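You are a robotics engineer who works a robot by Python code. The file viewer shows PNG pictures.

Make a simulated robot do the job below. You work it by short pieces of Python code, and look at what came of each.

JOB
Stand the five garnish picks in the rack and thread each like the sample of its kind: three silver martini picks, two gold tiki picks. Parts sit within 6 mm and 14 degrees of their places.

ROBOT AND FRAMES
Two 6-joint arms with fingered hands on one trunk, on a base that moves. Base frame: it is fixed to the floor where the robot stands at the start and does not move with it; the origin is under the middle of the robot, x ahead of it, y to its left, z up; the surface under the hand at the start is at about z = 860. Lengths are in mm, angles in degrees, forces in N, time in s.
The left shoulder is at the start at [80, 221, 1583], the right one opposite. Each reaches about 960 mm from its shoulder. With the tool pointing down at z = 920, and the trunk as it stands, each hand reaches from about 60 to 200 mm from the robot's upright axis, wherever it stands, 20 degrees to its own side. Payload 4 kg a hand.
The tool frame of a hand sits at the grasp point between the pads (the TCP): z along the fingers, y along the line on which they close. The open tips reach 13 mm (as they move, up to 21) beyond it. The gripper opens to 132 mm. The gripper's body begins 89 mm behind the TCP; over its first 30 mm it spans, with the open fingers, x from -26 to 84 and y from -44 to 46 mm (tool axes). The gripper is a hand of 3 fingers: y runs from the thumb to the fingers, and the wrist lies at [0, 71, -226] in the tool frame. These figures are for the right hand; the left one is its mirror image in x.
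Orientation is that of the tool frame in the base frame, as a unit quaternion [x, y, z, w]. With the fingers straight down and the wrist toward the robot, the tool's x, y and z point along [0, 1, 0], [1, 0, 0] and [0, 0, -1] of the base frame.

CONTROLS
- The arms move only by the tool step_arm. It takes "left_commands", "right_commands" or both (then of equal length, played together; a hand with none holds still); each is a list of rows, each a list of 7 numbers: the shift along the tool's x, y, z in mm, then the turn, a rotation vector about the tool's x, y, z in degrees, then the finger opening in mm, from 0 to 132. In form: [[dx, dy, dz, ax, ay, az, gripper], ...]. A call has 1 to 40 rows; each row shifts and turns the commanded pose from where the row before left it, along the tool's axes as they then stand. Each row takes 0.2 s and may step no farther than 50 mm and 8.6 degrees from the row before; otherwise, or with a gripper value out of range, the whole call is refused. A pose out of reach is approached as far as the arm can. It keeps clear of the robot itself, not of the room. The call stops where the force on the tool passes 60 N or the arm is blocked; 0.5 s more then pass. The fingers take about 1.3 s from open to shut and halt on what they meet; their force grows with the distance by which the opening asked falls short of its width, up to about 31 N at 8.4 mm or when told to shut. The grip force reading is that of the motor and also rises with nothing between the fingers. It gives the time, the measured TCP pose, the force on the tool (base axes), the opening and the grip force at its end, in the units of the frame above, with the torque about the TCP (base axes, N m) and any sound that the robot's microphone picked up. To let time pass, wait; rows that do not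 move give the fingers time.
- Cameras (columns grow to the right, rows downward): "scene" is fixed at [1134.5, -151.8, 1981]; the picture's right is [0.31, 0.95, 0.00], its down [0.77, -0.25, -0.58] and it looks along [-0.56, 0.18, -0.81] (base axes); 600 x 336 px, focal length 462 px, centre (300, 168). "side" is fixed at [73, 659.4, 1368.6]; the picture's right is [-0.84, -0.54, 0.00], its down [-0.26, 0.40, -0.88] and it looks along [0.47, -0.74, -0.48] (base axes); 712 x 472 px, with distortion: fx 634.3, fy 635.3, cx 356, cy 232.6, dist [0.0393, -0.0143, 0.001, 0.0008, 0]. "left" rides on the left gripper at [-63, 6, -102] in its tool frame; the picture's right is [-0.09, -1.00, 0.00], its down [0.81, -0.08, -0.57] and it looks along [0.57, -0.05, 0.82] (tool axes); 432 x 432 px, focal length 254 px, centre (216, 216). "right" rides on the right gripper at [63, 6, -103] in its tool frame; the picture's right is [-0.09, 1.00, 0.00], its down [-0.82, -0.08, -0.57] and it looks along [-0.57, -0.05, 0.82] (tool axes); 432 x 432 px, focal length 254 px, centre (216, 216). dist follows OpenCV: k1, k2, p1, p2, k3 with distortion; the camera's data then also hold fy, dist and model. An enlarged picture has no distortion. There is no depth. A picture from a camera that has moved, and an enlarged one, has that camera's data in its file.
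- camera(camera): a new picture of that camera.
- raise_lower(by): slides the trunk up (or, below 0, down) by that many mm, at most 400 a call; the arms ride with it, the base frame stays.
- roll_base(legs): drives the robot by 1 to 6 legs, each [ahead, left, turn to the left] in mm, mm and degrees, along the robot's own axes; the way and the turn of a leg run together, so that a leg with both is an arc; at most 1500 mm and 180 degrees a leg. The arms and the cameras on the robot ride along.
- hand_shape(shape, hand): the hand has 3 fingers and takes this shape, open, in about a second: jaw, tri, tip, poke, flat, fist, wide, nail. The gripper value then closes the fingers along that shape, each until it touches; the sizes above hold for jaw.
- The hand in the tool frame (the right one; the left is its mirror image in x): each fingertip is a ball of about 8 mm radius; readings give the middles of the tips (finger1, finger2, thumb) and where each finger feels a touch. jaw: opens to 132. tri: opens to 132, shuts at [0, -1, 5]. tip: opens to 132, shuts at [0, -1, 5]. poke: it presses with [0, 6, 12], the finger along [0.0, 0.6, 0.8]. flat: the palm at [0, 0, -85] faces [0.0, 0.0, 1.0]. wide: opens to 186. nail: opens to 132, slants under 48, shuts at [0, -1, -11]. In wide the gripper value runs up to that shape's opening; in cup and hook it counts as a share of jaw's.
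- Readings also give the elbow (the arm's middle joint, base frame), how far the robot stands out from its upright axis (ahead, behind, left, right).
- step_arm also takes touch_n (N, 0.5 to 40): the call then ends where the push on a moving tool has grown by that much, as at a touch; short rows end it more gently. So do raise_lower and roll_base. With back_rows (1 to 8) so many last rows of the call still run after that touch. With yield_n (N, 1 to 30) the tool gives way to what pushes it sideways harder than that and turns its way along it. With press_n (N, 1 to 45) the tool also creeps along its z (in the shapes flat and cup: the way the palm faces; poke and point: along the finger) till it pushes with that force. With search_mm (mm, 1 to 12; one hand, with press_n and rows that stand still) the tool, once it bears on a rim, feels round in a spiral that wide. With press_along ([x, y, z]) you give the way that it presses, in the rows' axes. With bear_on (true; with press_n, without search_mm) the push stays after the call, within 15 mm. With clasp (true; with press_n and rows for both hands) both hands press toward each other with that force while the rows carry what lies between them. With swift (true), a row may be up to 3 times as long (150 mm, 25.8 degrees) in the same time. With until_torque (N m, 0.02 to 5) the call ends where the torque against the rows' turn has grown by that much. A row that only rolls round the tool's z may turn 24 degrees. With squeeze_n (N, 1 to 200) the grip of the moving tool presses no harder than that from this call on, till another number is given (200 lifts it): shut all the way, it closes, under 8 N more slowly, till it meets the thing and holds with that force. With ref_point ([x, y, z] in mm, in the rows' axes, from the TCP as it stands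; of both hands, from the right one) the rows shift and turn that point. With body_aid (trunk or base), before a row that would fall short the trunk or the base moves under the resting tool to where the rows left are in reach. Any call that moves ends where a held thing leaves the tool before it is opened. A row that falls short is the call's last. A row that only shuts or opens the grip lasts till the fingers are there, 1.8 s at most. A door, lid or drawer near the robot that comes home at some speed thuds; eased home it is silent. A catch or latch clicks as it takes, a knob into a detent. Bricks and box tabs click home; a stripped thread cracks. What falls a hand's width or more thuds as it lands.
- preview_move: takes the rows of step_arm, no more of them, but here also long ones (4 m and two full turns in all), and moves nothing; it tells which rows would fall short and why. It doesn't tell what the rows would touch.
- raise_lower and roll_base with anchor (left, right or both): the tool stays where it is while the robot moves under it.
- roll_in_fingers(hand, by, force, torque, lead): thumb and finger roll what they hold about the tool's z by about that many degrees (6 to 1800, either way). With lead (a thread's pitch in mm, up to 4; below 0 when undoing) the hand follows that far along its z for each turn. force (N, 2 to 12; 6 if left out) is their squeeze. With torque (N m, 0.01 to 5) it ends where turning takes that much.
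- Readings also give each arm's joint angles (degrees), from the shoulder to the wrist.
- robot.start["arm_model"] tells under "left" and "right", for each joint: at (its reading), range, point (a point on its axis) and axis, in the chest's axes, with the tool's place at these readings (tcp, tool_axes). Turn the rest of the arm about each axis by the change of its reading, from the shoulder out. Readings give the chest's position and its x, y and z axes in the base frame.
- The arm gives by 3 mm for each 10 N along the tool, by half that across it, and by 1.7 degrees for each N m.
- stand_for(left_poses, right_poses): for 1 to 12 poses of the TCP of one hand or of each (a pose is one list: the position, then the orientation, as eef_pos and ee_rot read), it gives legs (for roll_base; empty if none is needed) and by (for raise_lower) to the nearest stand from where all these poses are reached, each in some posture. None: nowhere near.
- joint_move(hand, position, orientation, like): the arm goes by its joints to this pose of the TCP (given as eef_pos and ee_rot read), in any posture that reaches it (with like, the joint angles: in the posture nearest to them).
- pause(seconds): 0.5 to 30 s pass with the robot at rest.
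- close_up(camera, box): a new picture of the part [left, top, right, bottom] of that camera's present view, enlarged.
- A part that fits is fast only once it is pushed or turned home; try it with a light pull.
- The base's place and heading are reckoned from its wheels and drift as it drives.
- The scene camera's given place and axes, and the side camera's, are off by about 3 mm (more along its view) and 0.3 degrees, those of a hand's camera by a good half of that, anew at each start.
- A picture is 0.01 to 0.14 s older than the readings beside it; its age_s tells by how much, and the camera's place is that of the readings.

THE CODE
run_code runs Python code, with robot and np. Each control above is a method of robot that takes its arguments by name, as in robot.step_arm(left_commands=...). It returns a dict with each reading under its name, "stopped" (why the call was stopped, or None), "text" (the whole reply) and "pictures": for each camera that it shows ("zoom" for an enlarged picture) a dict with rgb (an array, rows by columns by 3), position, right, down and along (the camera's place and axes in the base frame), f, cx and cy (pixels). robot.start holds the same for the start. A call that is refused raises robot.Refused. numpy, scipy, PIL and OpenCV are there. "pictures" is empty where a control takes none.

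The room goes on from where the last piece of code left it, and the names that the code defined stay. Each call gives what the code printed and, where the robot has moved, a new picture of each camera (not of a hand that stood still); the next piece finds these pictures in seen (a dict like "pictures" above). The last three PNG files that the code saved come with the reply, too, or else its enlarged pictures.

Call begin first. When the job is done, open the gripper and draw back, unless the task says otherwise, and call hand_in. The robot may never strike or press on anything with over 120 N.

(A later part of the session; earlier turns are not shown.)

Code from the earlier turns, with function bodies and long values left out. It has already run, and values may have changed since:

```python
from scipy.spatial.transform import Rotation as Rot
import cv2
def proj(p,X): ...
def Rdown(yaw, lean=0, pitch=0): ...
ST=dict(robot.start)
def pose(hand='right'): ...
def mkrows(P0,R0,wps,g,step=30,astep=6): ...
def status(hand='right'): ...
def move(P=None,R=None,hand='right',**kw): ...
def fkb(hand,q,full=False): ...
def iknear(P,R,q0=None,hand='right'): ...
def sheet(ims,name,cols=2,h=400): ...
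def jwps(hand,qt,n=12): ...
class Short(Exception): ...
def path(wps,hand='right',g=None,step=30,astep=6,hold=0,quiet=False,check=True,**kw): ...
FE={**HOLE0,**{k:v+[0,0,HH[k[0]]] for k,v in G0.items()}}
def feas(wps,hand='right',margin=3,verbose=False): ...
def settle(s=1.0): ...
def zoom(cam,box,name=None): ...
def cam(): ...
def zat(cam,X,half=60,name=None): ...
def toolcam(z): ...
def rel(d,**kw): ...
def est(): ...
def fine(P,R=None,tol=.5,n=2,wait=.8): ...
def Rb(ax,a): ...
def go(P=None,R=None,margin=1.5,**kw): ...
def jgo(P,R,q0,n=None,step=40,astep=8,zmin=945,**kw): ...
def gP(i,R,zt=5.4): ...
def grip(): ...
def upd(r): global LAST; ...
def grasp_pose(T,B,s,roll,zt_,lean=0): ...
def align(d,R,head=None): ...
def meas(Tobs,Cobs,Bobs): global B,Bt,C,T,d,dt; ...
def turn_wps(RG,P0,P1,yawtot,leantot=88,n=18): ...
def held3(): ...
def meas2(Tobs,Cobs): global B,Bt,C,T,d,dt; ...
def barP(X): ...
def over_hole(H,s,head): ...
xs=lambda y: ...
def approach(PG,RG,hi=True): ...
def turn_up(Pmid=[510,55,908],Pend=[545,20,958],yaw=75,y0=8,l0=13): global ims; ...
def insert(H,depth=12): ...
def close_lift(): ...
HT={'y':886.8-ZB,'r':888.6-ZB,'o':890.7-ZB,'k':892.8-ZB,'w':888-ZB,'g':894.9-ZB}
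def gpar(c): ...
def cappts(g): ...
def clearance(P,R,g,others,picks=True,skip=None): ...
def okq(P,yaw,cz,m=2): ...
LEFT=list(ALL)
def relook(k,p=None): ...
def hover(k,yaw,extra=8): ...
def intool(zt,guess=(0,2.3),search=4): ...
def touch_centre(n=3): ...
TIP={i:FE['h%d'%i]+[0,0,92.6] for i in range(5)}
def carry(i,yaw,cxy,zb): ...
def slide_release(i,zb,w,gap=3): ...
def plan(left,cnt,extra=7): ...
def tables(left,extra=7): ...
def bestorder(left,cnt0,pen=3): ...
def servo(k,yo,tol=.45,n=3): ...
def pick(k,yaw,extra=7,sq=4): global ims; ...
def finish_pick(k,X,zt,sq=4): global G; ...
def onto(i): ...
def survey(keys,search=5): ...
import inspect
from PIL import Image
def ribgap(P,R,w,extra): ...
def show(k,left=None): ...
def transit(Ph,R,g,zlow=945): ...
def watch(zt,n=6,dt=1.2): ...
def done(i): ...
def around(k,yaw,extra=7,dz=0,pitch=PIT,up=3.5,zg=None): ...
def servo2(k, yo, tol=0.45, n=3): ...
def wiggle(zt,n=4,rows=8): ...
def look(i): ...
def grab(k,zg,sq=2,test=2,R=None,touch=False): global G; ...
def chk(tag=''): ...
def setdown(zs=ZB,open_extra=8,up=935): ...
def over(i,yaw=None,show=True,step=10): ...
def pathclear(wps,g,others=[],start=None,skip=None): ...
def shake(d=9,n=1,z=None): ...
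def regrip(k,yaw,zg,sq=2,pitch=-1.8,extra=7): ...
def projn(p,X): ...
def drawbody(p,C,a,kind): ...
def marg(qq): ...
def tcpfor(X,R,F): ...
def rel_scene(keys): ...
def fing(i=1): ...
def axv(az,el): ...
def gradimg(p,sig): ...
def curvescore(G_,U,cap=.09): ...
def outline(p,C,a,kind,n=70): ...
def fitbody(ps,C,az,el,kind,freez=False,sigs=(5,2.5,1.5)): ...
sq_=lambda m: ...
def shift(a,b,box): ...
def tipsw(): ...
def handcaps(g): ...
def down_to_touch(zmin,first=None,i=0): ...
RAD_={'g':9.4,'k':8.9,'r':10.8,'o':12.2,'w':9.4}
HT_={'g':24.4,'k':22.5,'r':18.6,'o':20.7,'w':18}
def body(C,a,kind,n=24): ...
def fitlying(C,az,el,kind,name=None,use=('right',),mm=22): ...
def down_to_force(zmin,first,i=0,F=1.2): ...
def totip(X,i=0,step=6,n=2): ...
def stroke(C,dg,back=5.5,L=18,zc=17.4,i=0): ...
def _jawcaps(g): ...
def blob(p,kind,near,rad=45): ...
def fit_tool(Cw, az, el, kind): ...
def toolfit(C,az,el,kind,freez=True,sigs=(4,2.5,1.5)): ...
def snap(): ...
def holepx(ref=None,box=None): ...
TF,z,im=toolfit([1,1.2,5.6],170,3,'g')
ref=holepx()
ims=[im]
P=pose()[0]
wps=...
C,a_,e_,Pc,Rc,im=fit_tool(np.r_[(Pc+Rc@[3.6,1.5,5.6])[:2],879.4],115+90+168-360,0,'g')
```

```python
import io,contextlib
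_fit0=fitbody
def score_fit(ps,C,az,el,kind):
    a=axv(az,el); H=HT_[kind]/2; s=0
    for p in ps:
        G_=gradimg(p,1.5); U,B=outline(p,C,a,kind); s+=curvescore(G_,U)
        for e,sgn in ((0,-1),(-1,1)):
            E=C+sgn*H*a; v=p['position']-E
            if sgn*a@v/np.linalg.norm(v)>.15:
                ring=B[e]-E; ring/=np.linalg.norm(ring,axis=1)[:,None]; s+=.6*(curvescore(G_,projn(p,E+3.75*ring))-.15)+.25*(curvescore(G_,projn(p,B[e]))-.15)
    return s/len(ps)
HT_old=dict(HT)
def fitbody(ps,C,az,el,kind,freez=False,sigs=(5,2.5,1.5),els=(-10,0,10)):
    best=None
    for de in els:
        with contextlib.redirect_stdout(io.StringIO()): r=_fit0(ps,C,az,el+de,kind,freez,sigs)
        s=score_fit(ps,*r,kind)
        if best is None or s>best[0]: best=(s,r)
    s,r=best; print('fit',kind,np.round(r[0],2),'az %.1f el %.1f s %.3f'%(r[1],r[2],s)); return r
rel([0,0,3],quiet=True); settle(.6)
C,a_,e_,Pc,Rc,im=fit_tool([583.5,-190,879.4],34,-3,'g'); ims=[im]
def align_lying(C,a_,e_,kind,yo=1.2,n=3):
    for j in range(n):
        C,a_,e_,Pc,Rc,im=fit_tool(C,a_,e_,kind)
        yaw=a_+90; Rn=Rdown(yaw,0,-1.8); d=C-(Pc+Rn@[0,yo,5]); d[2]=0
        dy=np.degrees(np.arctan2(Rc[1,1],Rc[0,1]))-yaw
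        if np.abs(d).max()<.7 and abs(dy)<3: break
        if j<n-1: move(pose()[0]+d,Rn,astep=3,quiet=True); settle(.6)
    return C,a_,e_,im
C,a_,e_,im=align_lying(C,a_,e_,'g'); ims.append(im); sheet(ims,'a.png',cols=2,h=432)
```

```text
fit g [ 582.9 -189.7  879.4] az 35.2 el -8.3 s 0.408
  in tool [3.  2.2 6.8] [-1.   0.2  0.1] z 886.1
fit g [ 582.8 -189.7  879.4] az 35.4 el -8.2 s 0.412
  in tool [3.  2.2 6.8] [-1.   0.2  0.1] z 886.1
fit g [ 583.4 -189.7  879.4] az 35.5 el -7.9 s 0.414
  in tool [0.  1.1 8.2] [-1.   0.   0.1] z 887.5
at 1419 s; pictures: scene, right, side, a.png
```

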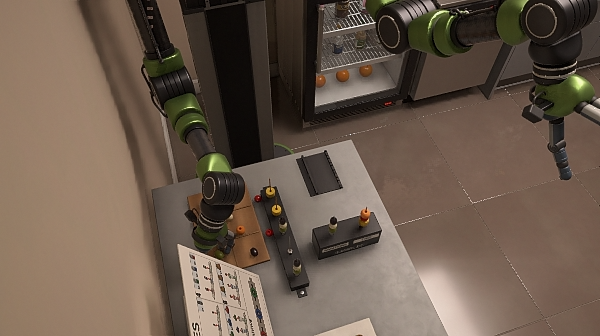

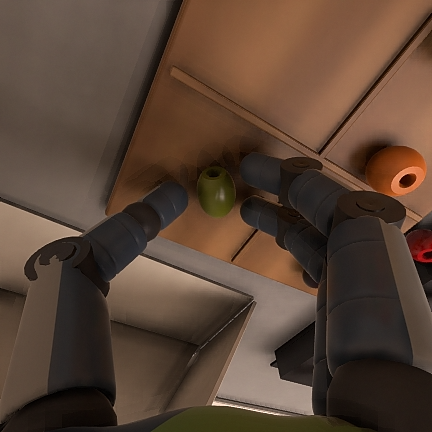

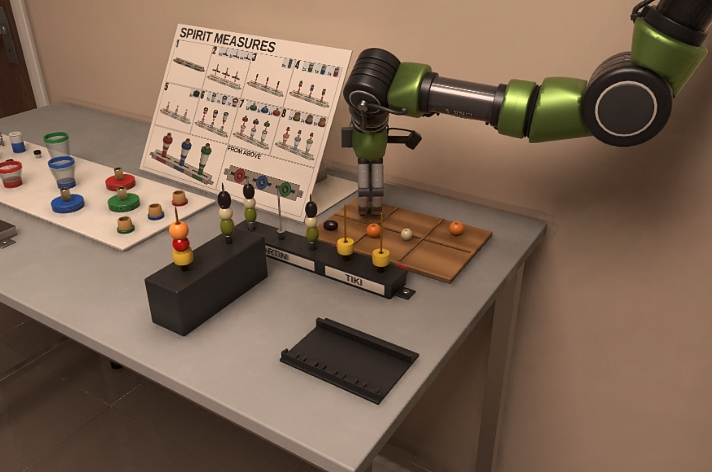

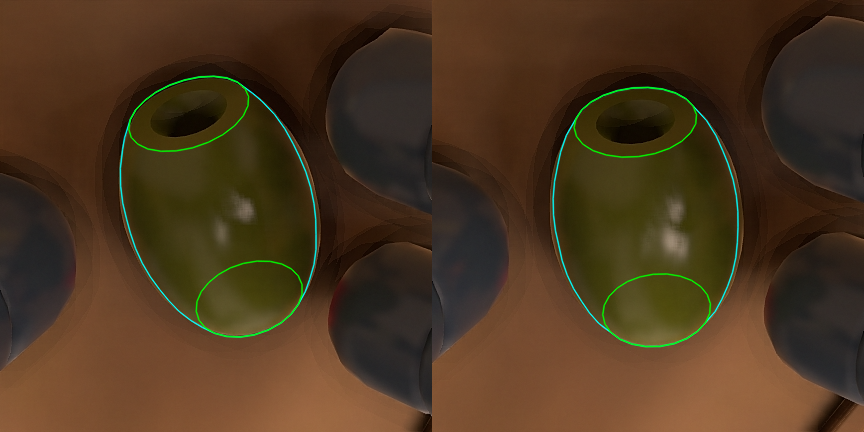

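```python
def shake2(box=(140,70,300,190),d=8):
    ref=holepx(); P=pose()[0].copy(); P[2]+=1; m=0
    for v in [(d,0),(-d,0),(0,d),(0,-d),(0,0)]:
        move(P+[v[0],v[1],0],step=11,quiet=True); h=holepx(ref,box); m=max(m,abs(h[0]),abs(h[1])); print(np.round(h,2).tolist(),end=' ')
        if not held3(): raise Short('lost')
    print('max',m); grip(); return ref
def grab_lying(kind,zg=885.6,sq=2):
    rel([0,0,zg-est()[0][2]],step=1.5,quiet=True); settle(.5); Pe=est()[0]
    if Pe[2]-zg>.7 and LAST.get('right_touch') is None: rel([0,0,zg-Pe[2]-.2],quiet=True); settle(.5); Pe=est()[0]
    print('  at',Pe,LAST.get('right_touch'),ST['right_wrist_force'])
    move(g=0,squeeze_n=sq,quiet=True); settle(.8); grip()
    rel([0,0,3.5],step=1.5,quiet=True); settle(.5); return Pe[2]
RAD_['g']=9.7
zz=grab_lying('g'); ref=shake2()
TF,z,im=toolfit([0,1.5,zz-879.6],180,8,'g'); Image.fromarray(im).save('a.png')
qn=np.array(ST['right_joint angles'])
for yaw in (150,160,170,180):
    R=Rdown(yaw,-90); out=[]
    for zt_ in (1010,975,930):
        qq=iknear([635,-21,zt_],R,np.array([-5,10,0,90,90,70,0.])); out.append(None if qq is None else np.round(qq).astype(int).tolist())
    print(yaw,np.round(R[:,2],2),out,clearance(np.array([635,-21,975.]),R,14,['k2','o1'],skip=3),clearance(np.array([635,-21,950.]),R,14,['k2','o1'],skip=3))
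print(qn)
```

```text
at [ 582.6 -191.2  885.7] None [-0.2, 0.7, 0.7]
tips [[12.4, 14.5, 6.3], [-12.1, 14.5, 5.7], [-0.1, -15.8, 3.5]] touch [[8.5, 6.9, 5.4], [-8.9, 7.2, 4.6], [-0.3, -8.9, 5.9]] gf 1.7 w 12.0
[0.0, 0.0, 0.99] [0.0, 0.0, 0.99] [0.0, 0.0, 0.99] [0.0, 0.0, 0.98] [0.0, 0.0, 0.99] max 0
tips [[12.4, 14.5, 6.3], [-12.1, 14.5, 5.7], [-0.1, -15.8, 3.5]] touch [[9.2, 7.3, 6.2], [-8.8, 8.2, 5.0], [-1.2, -8.3, 5.4]] gf 2.0 w 12.0
fit g [0.2 1.  6.1] az 180.0 el 8.5 s 0.396
150 [ 0.5  0.9 -0. ] [[-6, 3, 0, 76, 127, -18, 141], [-6, 5, 0, 67, 140, -22, 127], [-6, 9, 0, 53, 151, -31, 115]] (np.float64(5.112695048290355), 'h2') (np.float64(-5.887304951709645), 'h2')
160 [ 0.3  0.9 -0. ] [[-2, 8, 0, 70, 111, -31, 156], [-2, 10, 0, 61, 121, -34, 144], [-2, 15, 0, 45, 133, -40, 129]] (np.float64(10.581078036310533), 'k2') (np.float64(-2.7085611016871596), 'k2')
170 [ 0.2  1.  -0. ] [[1, 14, 0, 62, 105, -43, 159], [1, 17, 0, 51, 113, -46, 149], [1, 25, 0, 28, 124, -53, 132]] (np.float64(7.751027028408764), 'card') (np.float64(1.2272295735977252), 'k2')
180 [ 0.  1. -0.] [[3, 21, 0, 51, 103, -55, 158], [3, 26, 0, 36, 109, -58, 147], None] (np.float64(-4.671671492180938), 'card') (np.float64(-13.875357368301152), 'card')
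[ -9.9  13.2   0.   81.5 145.2  78.1  67.2]
at 1427 s; pictures: scene, right, side, a.png
```

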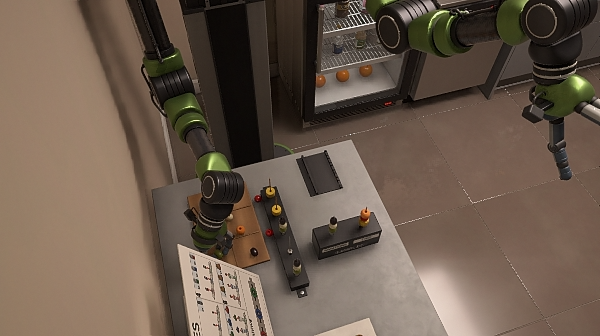

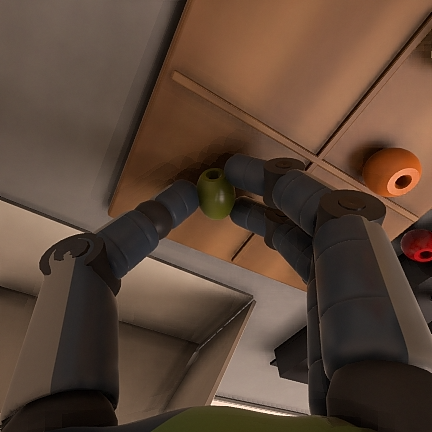

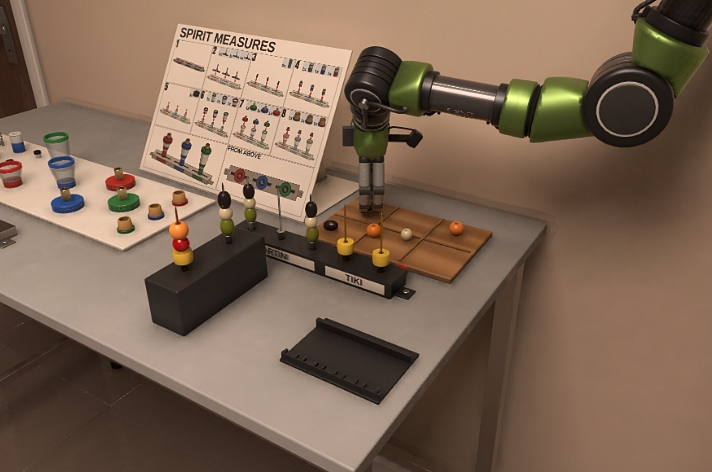

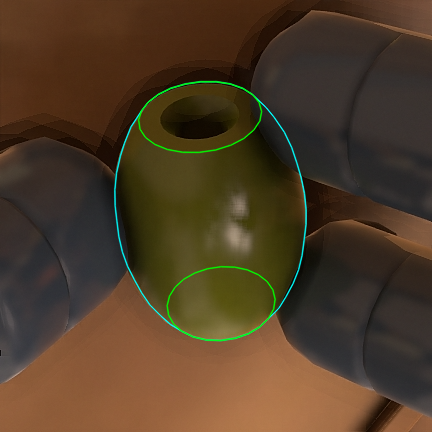

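```python
def allik(P,R):
    out=[]
    for j5 in (-140,-80,-20,40,90,140):
        for j6 in (-60,60):
            for j7 in (-120,0,120):
                qq=iknear(P,R,np.array([-15,10,0,75,j5,j6,j7],float))
                if qq is not None and marg(qq)>1 and not any(np.abs(qq-o).max()<5 for o in out): out.append(qq)
    return [np.round(o).astype(int).tolist() for o in out]
for lean,yaws in ((81.5,(-10,-20,-30,-40,-100,-110,-120,-130,-150,-160)),(-82,(150,160,165,170))):
    for yaw in yaws:
        R=Rdown(yaw,lean); Pt=np.array([635.5,-15.5,975])-R@[0,1,6]
        c=clearance(Pt,R,14,['k2','o1','w1'],skip=3)
        print(lean,yaw,'zdir %.0f'%np.degrees(np.arctan2(R[1,2],R[0,2])),round(c[0],1),c[1],allik(Pt,R))
```

```text
81.5 -10 zdir 80 -55.0 card []
81.5 -20 zdir 70 -16.8 card []
81.5 -30 zdir 60 3.6 h2 [[3, 26, 0, 44, -101, 100, 163], [3, 26, 0, 44, 79, -100, -17]]
81.5 -40 zdir 50 -4.7 h2 [[2, 17, 0, 58, -97, 90, 170], [2, 17, 0, 58, 83, -90, -10]]
81.5 -100 zdir -10 -14.4 h1 [[-29, 0, 0, 80, -19, 4, 114], [-29, 0, 0, 80, 161, -4, -66]]
81.5 -110 zdir -20 -3.6 h1 [[-34, 3, 0, 76, -108, -15, -155], [-34, 3, 0, 76, 73, 15, 25]]
81.5 -120 zdir -30 -2.2 h2 [[-39, 8, 0, 70, -99, -29, -161], [-39, 8, 0, 70, 81, 29, 19]]
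81.5 -130 zdir -40 -10.0 h2 [[-42, 14, 0, 61, -97, -41, -160], [-42, 14, 0, 61, 83, 41, 20]]
81.5 -150 zdir -60 3.5 sample [[-44, 34, 0, 29, -96, -64, -148], [-44, 34, 0, 29, 84, 64, 32]]
81.5 -160 zdir -70 -13.1 sample []
-82 150 zdir 60 4.7 h2 [[-6, 3, 0, 76, -69, 14, -28], [-6, 3, 0, 76, 111, -14, 152]]
-82 160 zdir 70 12.0 h2 [[-2, 8, 0, 70, -79, 28, -21], [-2, 8, 0, 70, 101, -28, 159]]
-82 165 zdir 75 15.2 h2 [[0, 11, 0, 66, -81, 35, -20], [0, 11, 0, 66, 99, -35, 160]]
-82 170 zdir 80 12.3 card [[1, 14, 0, 61, -82, 41, -21], [1, 14, 0, 61, 98, -41, 159]]
at 1427 s; pictures: none, as the robot has not moved
```

```python
yawn=125.5
go(pose()[0]+[0,0,5],Rdown(yawn,-15,-1.8),step=3,astep=3,quiet=True); settle(.5)
rel([0,0,890.8-est()[0][2]],step=1.5,quiet=True); settle(.5)
for j in range(3):
    print(est()[0],ST['right_wrist_force'],LAST.get('right_touch'))
    if ST['right_wrist_force'][2]>1.2 or est()[0][2]<889.3: break
    rel([0,0,-1],quiet=True); settle(.8)
move(g=17,quiet=True); settle(.5); move(g=24,quiet=True); settle(.5)
move(pose()[0]+[0,0,2],Rdown(yawn,0,-1.8),astep=3,quiet=True); settle(.8)
Pc,Rc=est()[:2]; C,a_,e_,Pc,Rc,im=fit_tool(np.r_[(Pc+Rc@[0,1,6])[:2],879.6],35.5,0,'g'); Image.fromarray(im).save('a.png')
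```

```text
[ 582.4 -192.3  891.4] [-0.2, 0.0, -0.5] [[9.4, 6.7, 5.6], [-8.7, 8.6, 5.1], [-1.3, -7.9, 4.5]]
[ 582.1 -192.1  889.8] [-0.1, -0.4, -0.7] [[8.5, 6.5, 6.2], [-9.8, 7.9, 4.7], [-0.1, -7.6, 5.0]]
[ 582.4 -191.9  889.6] [0.3, 0.4, -0.7] [[8.6, 6.7, 6.0], [-9.2, 7.4, 5.5], [-1.2, -8.6, 5.2]]
fit g [ 582.  -190.4  879.6] az 36.9 el 6.0 s 0.401
  in tool [-2.   1.6 10.7] [-1.   0.  -0.1] z 890.3
at 1439 s; pictures: scene, right, side, a.png
```

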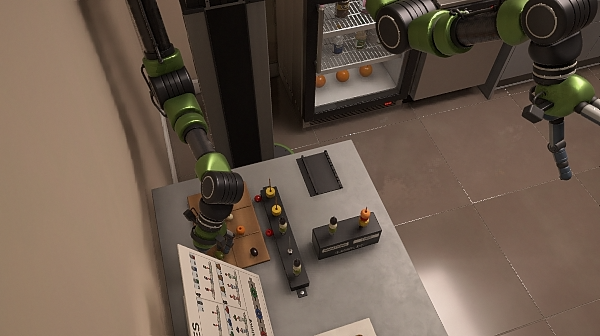

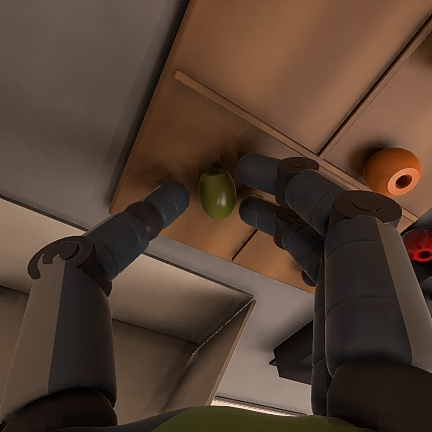

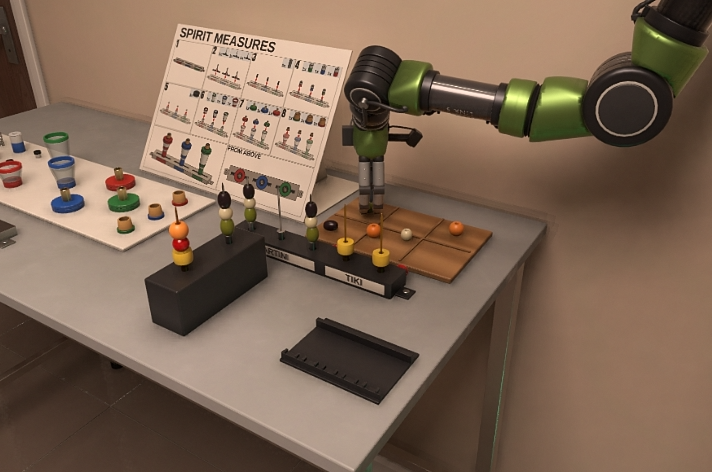

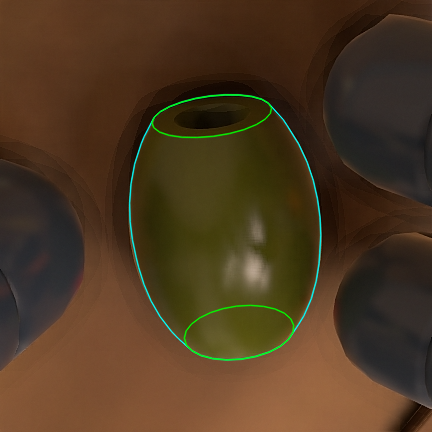

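```python
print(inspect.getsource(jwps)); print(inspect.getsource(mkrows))
G1=(C,a_,e_)
```

```text
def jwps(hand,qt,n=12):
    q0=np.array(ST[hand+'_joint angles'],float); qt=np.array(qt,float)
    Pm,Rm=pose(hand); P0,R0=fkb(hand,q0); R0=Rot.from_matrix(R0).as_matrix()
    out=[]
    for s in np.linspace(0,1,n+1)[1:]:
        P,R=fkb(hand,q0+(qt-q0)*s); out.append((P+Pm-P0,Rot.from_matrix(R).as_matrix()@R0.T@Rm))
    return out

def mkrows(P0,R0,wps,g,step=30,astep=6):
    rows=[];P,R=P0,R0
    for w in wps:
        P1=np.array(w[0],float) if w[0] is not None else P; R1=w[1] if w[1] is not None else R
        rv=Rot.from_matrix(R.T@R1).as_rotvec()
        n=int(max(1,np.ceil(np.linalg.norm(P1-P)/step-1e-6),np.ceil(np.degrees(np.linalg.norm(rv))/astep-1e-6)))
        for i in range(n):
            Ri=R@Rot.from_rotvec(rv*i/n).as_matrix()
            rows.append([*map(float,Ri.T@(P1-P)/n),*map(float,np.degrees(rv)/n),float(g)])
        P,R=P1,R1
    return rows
at 1439 s; pictures: none, as the robot has not moved
```

```python
RH=Rdown(165,-84)
qA=iknear([540,-150,1020],Rdown(135),np.array([-16,8,0,105,146,90,55.])); qB=iknear([590,-80,1020],Rdown(160,-84),np.array([-1,8,0,78,95,-32,165.])); print(qA,qB)
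for s in np.linspace(0,1,11):
    q=qA+(qB-qA)*s; P,R=fkb('right',q); R=Rot.from_matrix(R).as_matrix()
    c=clearance(P,R,14,['k2','o1','w1','o2'])
    print('%.1f'%s,np.round(q).astype(int).tolist(),np.round(P),np.round(R[:,2],2).tolist(),round(c[0]),c[1])
for zt_ in (1010,995,975,960):
    Pt=np.array([635.5,-15.5,zt_])-RH@[0,1,6]; print(zt_,iknear(Pt,RH,qB).round(),clearance(Pt,RH,14,['k2','o1','w1'],skip=3),clearance(Pt,RH,26,['k2','o1','w1'],skip=3))
```

```text
[-16.3  10.6   0.  106.4 145.6  94.3  51.5] None
Traceback (most recent call last):
  File "code206", line 4, in <module>
    q=qA+(qB-qA)*s; P,R=fkb('right',q); R=Rot.from_matrix(R).as_matrix()
          ~~^~~
TypeError: unsupported operand type(s) for -: 'NoneType' and 'float'
at 1439 s; pictures: none, as the robot has not moved
```

```python
for Pt in ([635,-21,1005],[635,-21,990],[635,-21,975],[635,-21,960],[620,-60,1005],[600,-80,1005]):
    for yaw in (165,): print(Pt,yaw,allik(np.array(Pt,float),Rdown(yaw,-84)))
```

```text
[635, -21, 1005] 165 [[0, 9, 0, 71, -85, 35, -14], [0, 9, 0, 71, 95, -35, 167]]
[635, -21, 990] 165 [[0, 10, 0, 68, -81, 35, -18], [0, 10, 0, 68, 99, -35, 162]]
[635, -21, 975] 165 [[0, 11, 0, 64, -77, 36, -23], [0, 11, 0, 64, 103, -36, 157]]
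[635, -21, 960] 165 [[0, 12, 0, 60, -72, 37, -29], [0, 12, 0, 60, 108, -37, 151]]
[620, -60, 1005] 165 [[5, 7, 0, 74, -87, 40, -12], [5, 7, 0, 74, 93, -40, 168]]
[600, -80, 1005] 165 [[8, 4, 0, 78, -88, 43, -11], [8, 4, 0, 78, 92, -43, 169]]
at 1439 s; pictures: none, as the robot has not moved
```

```python
from scipy.optimize import least_squares
def solvearm(w,Pt,q0):
    f=lambda x: fkb('right',np.r_[x[0],x[1],0,x[2],w])[0]-Pt
    r=least_squares(f,q0[[0,1,3]]); return np.r_[r.x[0],r.x[1],0,r.x[2],w]
def wristpath(keys,n=6):
    q=np.array([-16,10,0,100,0,0,0.]); out=[]
    for (w0,P0),(w1,P1) in zip(keys[:-1],keys[1:]):
        w0,w1,P0,P1=[np.array(v,float) for v in (w0,w1,P0,P1)]; m=int(np.ceil(np.abs(w1-w0).max()/n))
        for s in np.linspace(0,1,m+1)[(1 if out else 0):]:
            q=solvearm(w0+(w1-w0)*s,P0+(P1-P0)*s,q); P,R=fkb('right',q); out.append((q,P,Rot.from_matrix(R).as_matrix()))
    return out
KEYS=[((145,90,52),(545,-150,1005)),((115,32,100),(560,-110,1010)),((-50,28,-45),(580,-80,1015)),((-86,38,-12),(615,-55,1010))]
WP=wristpath(KEYS); print(len(WP))
tot=0
for i,(q,P,R) in enumerate(WP):
    if i: tot+=np.degrees(np.linalg.norm(Rot.from_matrix(WP[i-1][2].T@R).as_rotvec()))
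    if i%3==0 or i==len(WP)-1:
        c=clearance(P,R,14,['k2','o1','w1','o2']); print(i,np.round(q).astype(int).tolist(),np.round(P),np.round(R[:,2],2).tolist(),'wrist',np.round(P+R@[0,71,-226]),round(c[0]),c[1],round(tot))
```

```text
45
0 [-17, 10, 0, 105, 145, 90, 52] [ 545. -150. 1005.] [0.03, -0.02, -1.0] wrist [ 487.  -98. 1229.] 75 card 0
3 [-21, -1, 0, 112, 136, 73, 66] [ 550. -138. 1006.] [0.37, -0.01, -0.93] wrist [ 417.  -90. 1197.] 88 card 20
6 [-23, -9, 0, 114, 127, 55, 81] [ 554. -126. 1008.] [0.59, 0.07, -0.8] wrist [ 373.  -97. 1158.] 79 h1 36
9 [-21, -14, 0, 112, 118, 38, 95] [ 558. -114. 1010.] [0.72, 0.19, -0.67] wrist [ 350. -118. 1123.] 70 h1 50
12 [-24, -14, 0, 109, 103, 32, 90] [ 561. -108. 1010.] [0.76, 0.06, -0.65] wrist [ 345. -103. 1107.] 66 h1 76
15 [-30, -12, 0, 104, 86, 31, 74] [ 564. -105. 1011.] [0.8, -0.23, -0.56] wrist [ 340.  -70. 1082.] 69 h1 110
18 [-34, -10, 0, 95, 68, 31, 59] [ 566. -101. 1011.] [0.85, -0.44, -0.29] wrist [ 337.  -49. 1040.] 28 h0 144
21 [-34, -8, 0, 84, 50, 30, 43] [ 568.  -98. 1012.] [0.87, -0.49, 0.07] wrist [337. -49. 990.] -1 h0 179
24 [-29, -6, 0, 74, 32, 30, 28] [ 570.  -95. 1013.] [0.85, -0.35, 0.4] wrist [343. -71. 947.] -8 h0 213
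27 [-22, -5, 0, 68, 15, 30, 12] [ 572.  -92. 1013.] [0.79, -0.08, 0.61] wrist [ 354. -109.  922.] -7 h0 245
30 [-13, -4, 0, 67, -3, 29, -4] [ 574.  -89. 1014.] [0.71, 0.25, 0.66] wrist [ 368. -152.  917.] 6 w1 277
33 [-5, -4, 0, 70, -21, 29, -19] [ 576.  -85. 1014.] [0.62, 0.57, 0.54] wrist [ 382. -194.  932.] -6 o2 308
36 [1, -5, 0, 77, -38, 28, -35] [ 579.  -82. 1015.] [0.55, 0.79, 0.27] wrist [ 396. -225.  967.] 19 o1 341
39 [3, -4, 0, 82, -56, 30, -40] [ 586.  -76. 1014.] [0.48, 0.87, 0.03] wrist [ 415. -239. 1000.] 36 wall 367
42 [4, 1, 0, 79, -74, 35, -23] [ 603.  -63. 1012.] [0.36, 0.93, -0.04] wrist [ 456. -248. 1015.] 27 wall 376
44 [4, 5, 0, 77, -86, 38, -12] [ 615.  -55. 1010.] [0.28, 0.96, -0.09] wrist [ 484. -251. 1031.] 24 wall 383
at 1439 s; pictures: none, as the robot has not moved
```

```python
KEYS=[((145,88,54),(560,-130,1010)),((120,20,112),(595,-85,1020)),((100,-36,161),(625,-45,1003))]
WP=wristpath(KEYS,n=5); print(len(WP))
tot=0
for i,(q,P,R) in enumerate(WP):
    if i: tot+=np.degrees(np.linalg.norm(Rot.from_matrix(WP[i-1][2].T@R).as_rotvec()))
    if i%2==0 or i==len(WP)-1:
        c=clearance(P,R,24,['k2','o1','w1','o2']); print(i,np.round(q).astype(int).tolist(),np.round(P),np.round(R[:,2],2).tolist(),'wrist',np.round(P+R@[0,71,-226]),round(c[0]),c[1],round(tot))
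```

```text
27
0 [-18, 11, 0, 104, 145, 88, 54] [ 560. -130. 1010.] [0.07, 0.0, -1.0] wrist [ 491.  -83. 1232.] 63 card 0
2 [-20, 5, 0, 109, 141, 78, 62] [ 565. -124. 1011.] [0.27, 0.03, -0.96] wrist [ 452.  -84. 1216.] 70 card 12
4 [-21, 0, 0, 111, 138, 69, 71] [ 570. -117. 1013.] [0.43, 0.08, -0.9] wrist [ 424.  -87. 1197.] 74 h2 22
6 [-21, -4, 0, 112, 134, 59, 79] [ 575. -111. 1014.] [0.55, 0.14, -0.82] wrist [ 403.  -94. 1176.] 68 h2 31
8 [-21, -7, 0, 111, 131, 49, 87] [ 580. -104. 1016.] [0.65, 0.2, -0.74] wrist [ 388. -103. 1155.] 63 h2 39
10 [-19, -9, 0, 110, 127, 39, 95] [ 585.  -98. 1017.] [0.71, 0.28, -0.65] wrist [ 380. -115. 1134.] 58 h2 47
12 [-17, -11, 0, 108, 124, 30, 104] [ 590.  -91. 1019.] [0.74, 0.37, -0.56] wrist [ 377. -129. 1115.] 55 h2 54
14 [-14, -11, 0, 105, 120, 20, 112] [ 595.  -85. 1020.] [0.75, 0.46, -0.47] wrist [ 379. -145. 1098.] 52 h2 62
16 [-11, -10, 0, 102, 117, 11, 120] [ 600.  -78. 1017.] [0.73, 0.56, -0.4] wrist [ 387. -160. 1080.] 46 h2 69
18 [-8, -9, 0, 97, 113, 1, 128] [ 605.  -72. 1014.] [0.69, 0.65, -0.33] wrist [ 398. -176. 1064.] 40 h2 76
20 [-5, -6, 0, 93, 110, -8, 136] [ 610.  -65. 1011.] [0.62, 0.74, -0.26] wrist [ 414. -193. 1050.] 34 h2 83
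22 [-2, -3, 0, 87, 107, -17, 145] [ 615.  -58. 1009.] [0.53, 0.82, -0.2] wrist [ 435. -209. 1038.] 29 h2 92
24 [1, 2, 0, 81, 103, -27, 153] [ 620.  -52. 1006.] [0.42, 0.89, -0.14] wrist [ 460. -225. 1028.] 26 h2 101
26 [3, 7, 0, 73, 100, -36, 161] [ 625.  -45. 1003.] [0.29, 0.95, -0.09] wrist [ 491. -239. 1020.] 24 h2 111
at 1439 s; pictures: none, as the robot has not moved
```

```python
def runwp(idx,**kw):
    path([(WP[i][1],WP[i][2]) for i in idx],step=30,astep=8,quiet=True,**kw); status()
P=pose()[0]; wps=[([P[0],P[1],930],None),(WP[0][1],WP[0][2])]
print(pathclear(wps,24,['k2','o1'])); assert feas(wps); path(wps,step=15,quiet=True); status()
runwp(range(1,16)); runwp([16,17,19,20,21]); print(np.round(WP[21][0]))
```

```text
(32.0, 'card', [582.0, -193.0, 895.0])
right P [ 559.8 -128.1 1009.6] z [0.07, -0.0, -1.0] q [-19, 10, 0, 104, 144, 89, 54] F [-0.1, 0.2, -0.6] w 21.7 gf 0.1 chest [4.7, 1.9, 1484.7] t 1441.8
right P [ 597.9  -81.5 1018.8] z [0.74, 0.51, -0.44] q [-13, -11, 0, 104, 119, 16, 115] F [0.7, 0.1, -0.2] w 21.4 gf 0.2 chest [3.6, 0.8, 1484.6] t 1445.2
right P [ 612.9  -63.  1009.2] z [0.58, 0.78, -0.23] q [-3, -5, 0, 91, 111, -13, 138] F [0.3, -0.1, -0.5] w 21.4 gf 0.0 chest [4.1, 0.8, 1484.6] t 1446.6
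[ -3.  -5.   0.  90. 108. -13. 141.]
at 1447 s; pictures: scene, right, side
```

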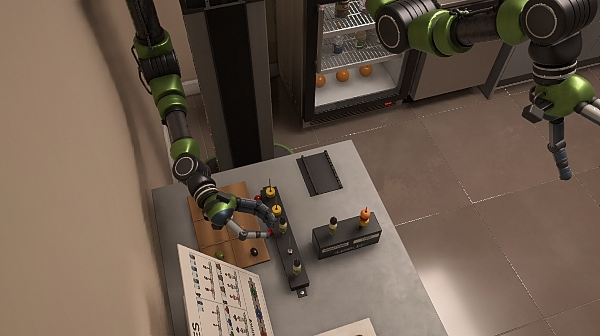

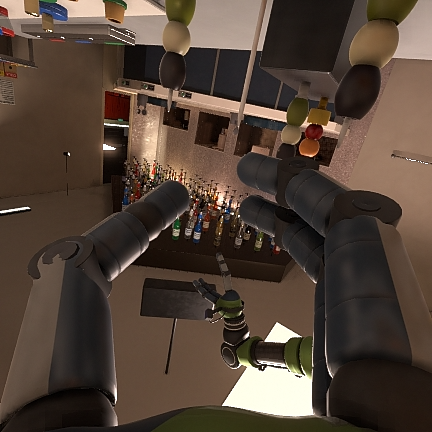

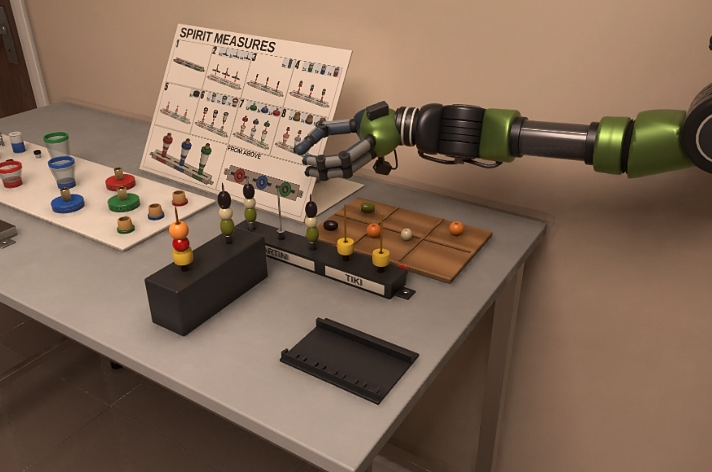

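```python
runwp(range(22,27))
Pt=np.array([635.5,-15.5,996])-RH@[0,1,6]
go(Pt,RH,step=8,quiet=True); status()
r=rel([0,0,-26],step=3,touch_n=2,quiet=True); print(r.get('stopped')); settle(.6); status(); print(ST.get('stands out'),[l for l in LAST['text'].split('\n') if 'stands' in l])
a=zat('side',[620,-60,950],110); b=zat('scene',[620,-70,940],60); sheet([a['rgb'],b['rgb']],'a.png',cols=2,h=420)
```

```text
right P [ 623.7  -44.6 1003.9] z [0.29, 0.95, -0.09] q [3, 6, 0, 75, 99, -36, 162] F [-0.1, -0.9, -0.1] w 21.4 gf 0.1 chest [3.8, 0.8, 1484.6] t 1448.2
right P [636.1 -21.6 995.7] z [0.26, 0.96, -0.11] q [0, 9, 0, 71, 98, -34, 164] F [0.3, 0.5, 0.9] w 21.4 gf 0.1 chest [5.7, -0.4, 1485.3] t 1449.6
None
right P [636.2 -21.2 970.8] z [0.26, 0.96, -0.11] q [0, 10, 0, 64, 105, -35, 155] F [-0.3, 0.6, 0.1] w 21.4 gf 0.0 chest [5.7, -0.5, 1485.3] t 1452.4
[924.0, 290.0, 449.0, 292.0] ['stands out: [924.0, 290.0, 449.0, 292.0]']
at 1452 s; pictures: scene, right, side, a.png
```

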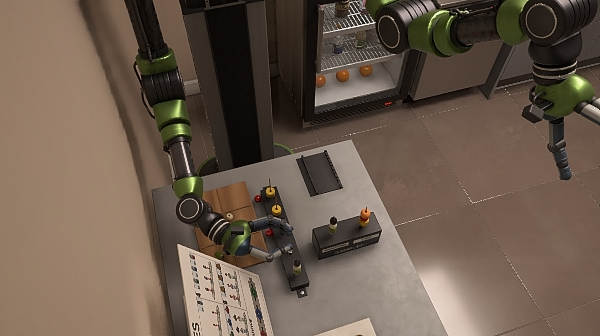

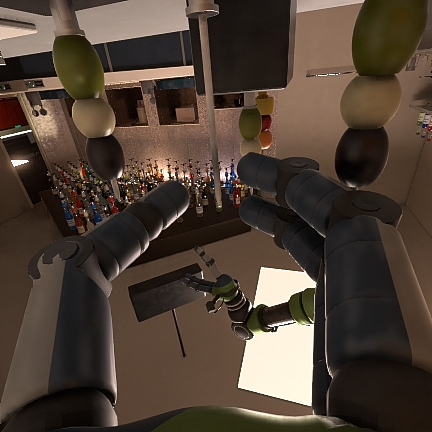

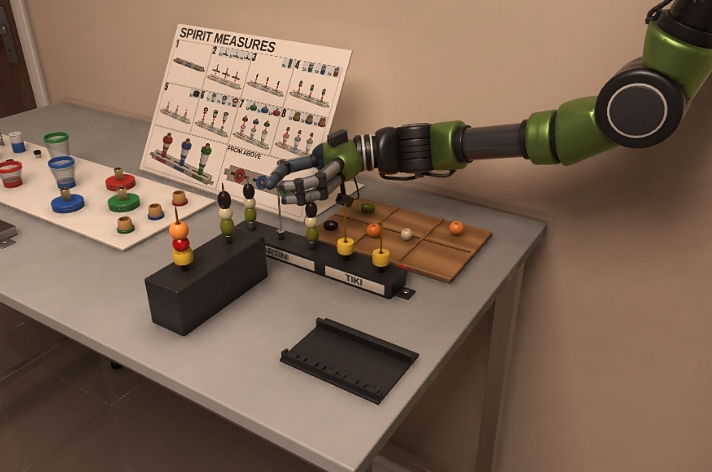

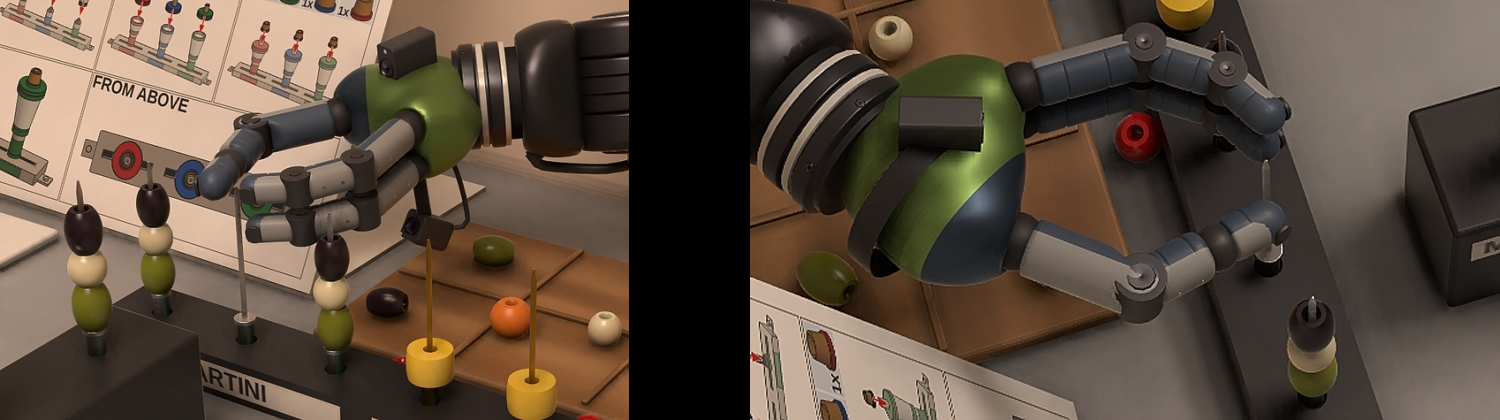

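```python
def back_upright():
    P=pose()[0]; move([P[0],P[1],998],None,step=6,quiet=True)
    path([(WP[i][1],WP[i][2]) for i in range(26,20,-1)],step=10,astep=8,quiet=True)
    runwp([20,19,17,16,15]); runwp(range(14,-1,-1))
back_upright()
C,a_,e_=G1; R=Rdown(a_+90,0,-1.8); Pg=np.r_[(C-R@[0,1.2,5])[:2],889]
wps=[(Pg+[0,0,45],R),(Pg+[0,0,14],R)]; print(pathclear(wps,24,['k2','o1'])); assert feas(wps); path(wps,g=24,step=15,quiet=True); settle(.6)
C,a_,e_,im=align_lying(C,a_,e_,'g',n=2)
rel([0,0,888.5-est()[0][2]],step=2.5,quiet=True); settle(.6)
C,a_,e_,im=align_lying(C,a_,e_,'g',n=3)
zz=grab_lying('g'); ref=shake2()
TF,z,im2=toolfit([0,1.2,zz-879.6],180,-7,'g'); sheet([im,im2],'a.png',cols=2,h=432)
```

```text
right P [ 597.1  -80.9 1020.8] z [0.74, 0.51, -0.44] q [-13, -11, 0, 104, 118, 16, 116] F [-0.1, 0.0, -0.1] w 21.4 gf 0.1 chest [4.0, 2.3, 1485.0] t 1457.4
right P [ 561.3 -130.6 1010.5] z [0.07, 0.01, -1.0] q [-18, 10, 0, 105, 145, 88, 54] F [-0.7, -0.5, -0.4] w 21.4 gf 0.1 chest [4.3, 1.3, 1484.1] t 1461.0
(31.7, 'card', [583.0, -191.0, 903.0])
fit g [ 584.7 -190.7  879.6] az 39.5 el 8.6 s 0.336
  in tool [-0.7  0.1 23.1] [-1.   0.1 -0.1] z 902.7
fit g [ 584.  -189.8  879.6] az 36.8 el 6.1 s 0.412
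  in tool [-0.4  1.6 22.3] [-1.  -0.  -0.1] z 901.9
fit g [ 582.8 -191.8  879.6] az 38.8 el 11.3 s 0.322
  in tool [0.3 1.7 8.6] [-1.   0.  -0.2] z 888.1
  at [ 583.1 -191.9  884.9] [None, None, [-1.7, -22.8, 14.9]] [0.1, -0.6, 1.1]
tips [[11.4, 14.0, 4.6], [-12.3, 14.2, 5.1], [0.2, -15.8, 3.7]] touch [[8.9, 7.6, 4.8], [-7.7, 8.2, 5.5], [-0.7, -9.6, 5.2]] gf 1.8 w 12.2
[0.0, 0.0, 0.99] [0.0, 0.0, 0.97] [0.0, 0.0, 0.97] [0.0, 0.0, 0.98] [0.0, 0.0, 0.99] max 0
tips [[11.4, 14.0, 4.6], [-12.3, 14.2, 5.1], [0.2, -15.8, 3.7]] touch [[9.2, 7.2, 4.7], [-8.1, 9.0, 5.8], [-0.4, -7.2, 4.3]] gf 2.3 w 12.2
fit g [-0.1  0.9  5.3] az 182.8 el -4.7 s 0.372
at 1476 s; pictures: scene, right, side, a.png
```

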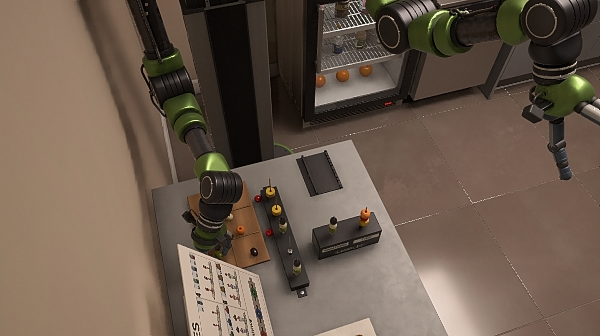

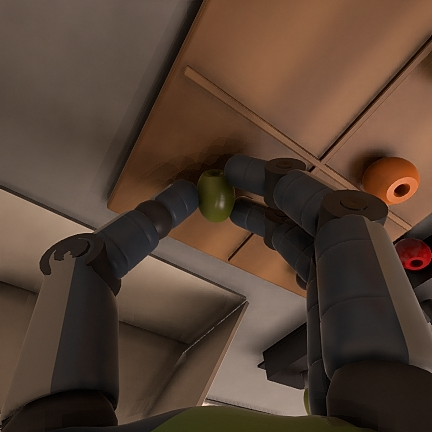

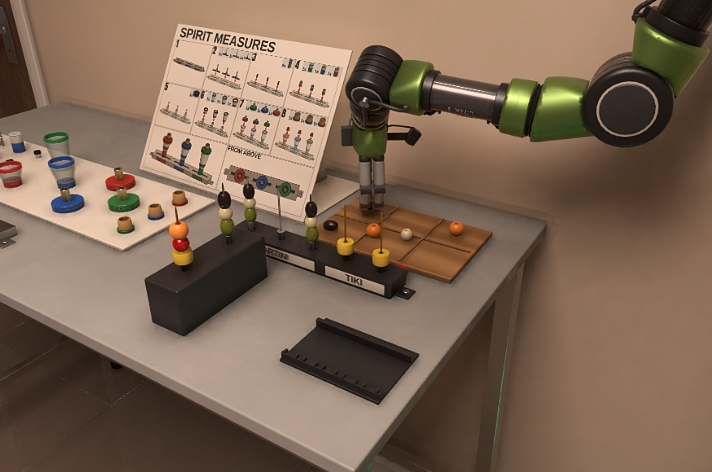

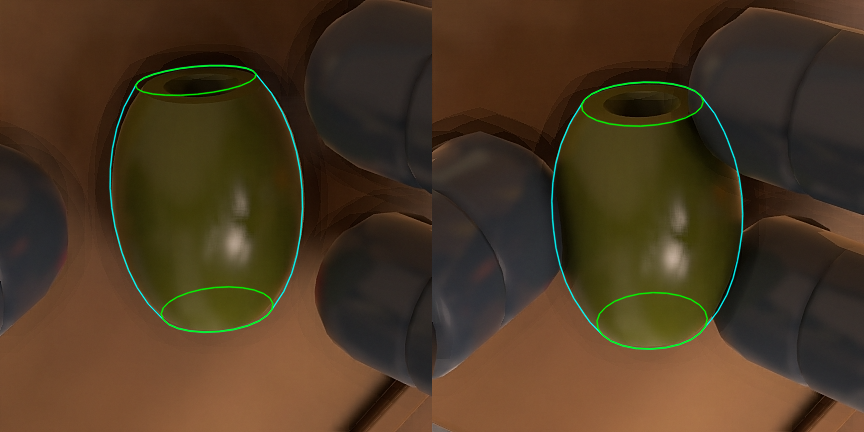

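```python
def levelR(TF,yaw=165):
    d=-axv(TF[1],TF[2]); R0=Rdown(yaw,-90); v=R0@d; w=np.cross(v,[0,0,-1]); s=np.linalg.norm(w)
    return Rot.from_rotvec(w/s*np.arcsin(s)).as_matrix()@R0
def look2(i,name='b.png'):
    a=zoom('right',[172,120,260,208]); b=zat('side',TIP[i]+[0,0,6],30); c=zat('scene',TIP[i]+[0,0,6],25)
    sheet([a['rgb'],sq_(b['rgb']),sq_(c['rgb'])],name,cols=3,h=420); return a,b,c
def carry_level(i,TF,kind,box=(140,70,300,190)):
    R=levelR(TF); H=HT_[kind]/2; Pt=TIP[i]+[0,0,H+4]-R@TF[0]
    qq=iknear(Pt,R,WP[-1][0]); print(np.round(qq),Pt,clearance(Pt-[0,0,24],R,14,[k for k in LEFT if k in('k2','o1','w1') and k!=HOLD],skip=i))
    assert marg(qq)>2
    P=pose()[0]; wps=[([P[0],P[1],925],None),(WP[0][1],WP[0][2])]; assert feas(wps)
    path(wps[:1],step=7,quiet=True); path(wps[1:],step=9,astep=3,quiet=True); print(holepx(ref,box),ST['right_fingertips'],held3())
    for idx in (range(1,16),[16,17,19,20,21],range(22,27)):
        path([(WP[j][1],WP[j][2]) for j in idx],step=30,astep=3 if len(idx)!=5 or idx[0]!=16 else 8,quiet=True); print(holepx(ref,box),ST['right_fingertips'],held3()); assert held3()
    go(Pt+[0,0,3],R,step=6,astep=3,quiet=True); Pe,Re,p=fine(Pt,None,tol=.8,n=2,wait=.6); print('aim',Pt,'at',Pe); status(); grip()
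    return R,Pt
HOLD='g1'
RL,Pt=carry_level(3,TF,'g'); views=look2(3)
```

```text
[ -0.  10.   0.  67. 105. -36. 156.] [635.  -20.9 995. ] (np.float64(4.4044022736765704), 'h2')
(-1.4000000000000001, -0.2, 0.13) [[11.4, 14.0, 4.6], [-12.3, 14.2, 5.1], [0.2, -15.8, 3.7]] True
(0.5, 1.4000000000000001, 0.06) [[11.4, 14.0, 4.6], [-12.3, 14.2, 5.1], [0.2, -15.8, 3.7]] True
(1.4000000000000001, 1.4000000000000001, 0.29) [[11.4, 14.0, 4.6], [-12.3, 14.2, 5.1], [0.2, -15.8, 3.7]] True
(1.4000000000000001, 1.4000000000000001, 0.27) [[11.4, 14.0, 4.6], [-12.3, 14.2, 5.1], [0.2, -15.8, 3.7]] True
aim [635.  -20.9 995. ] at [635.5 -21.4 994.8]
right P [635.7 -21.3 994.5] z [0.26, 0.96, -0.08] q [0, 9, 0, 68, 105, -36, 155] F [-1.0, 0.1, -0.9] w 12.2 gf 1.8 chest [5.2, 1.9, 1484.4] t 1494.6
tips [[11.4, 14.0, 4.6], [-12.3, 14.2, 5.1], [0.2, -15.8, 3.7]] touch [[9.0, 6.7, 5.1], [-8.3, 8.3, 5.5], [-0.7, -9.3, 4.2]] gf 1.8 w 12.2
at 1495 s; pictures: scene, right, side, b.png
```

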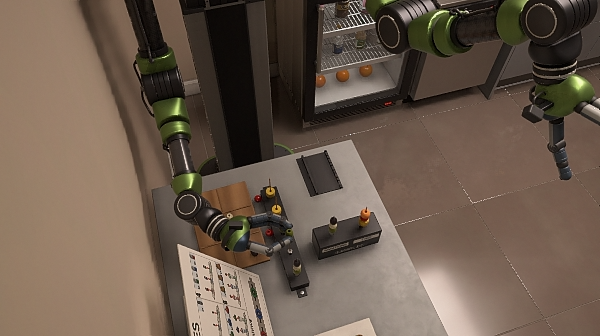

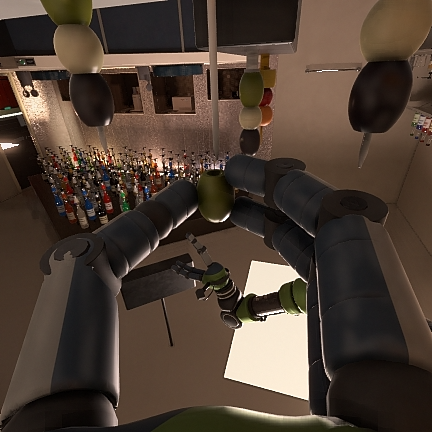

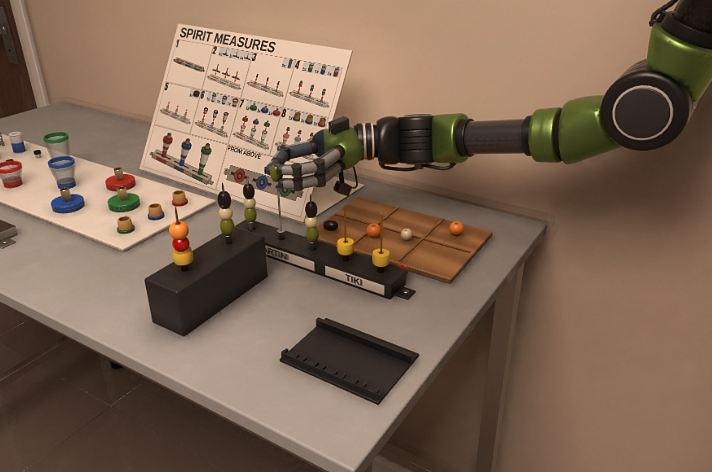

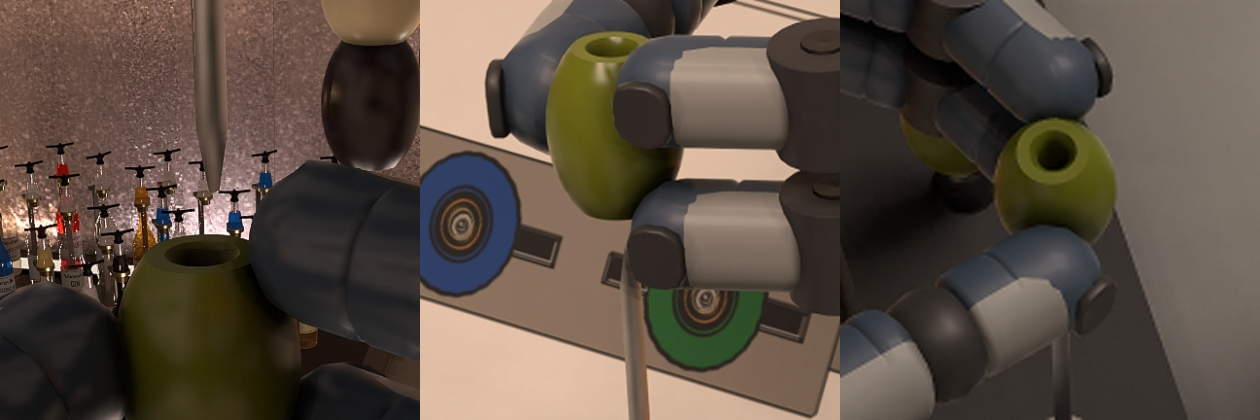

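```python
rel([-1.4,.4,-4],step=1.5,quiet=True); settle(.6); print(est()[0]); views=look2(3)
```

```text
[633.3 -21.5 991.2]
at 1496 s; pictures: scene, right, side, b.png
```

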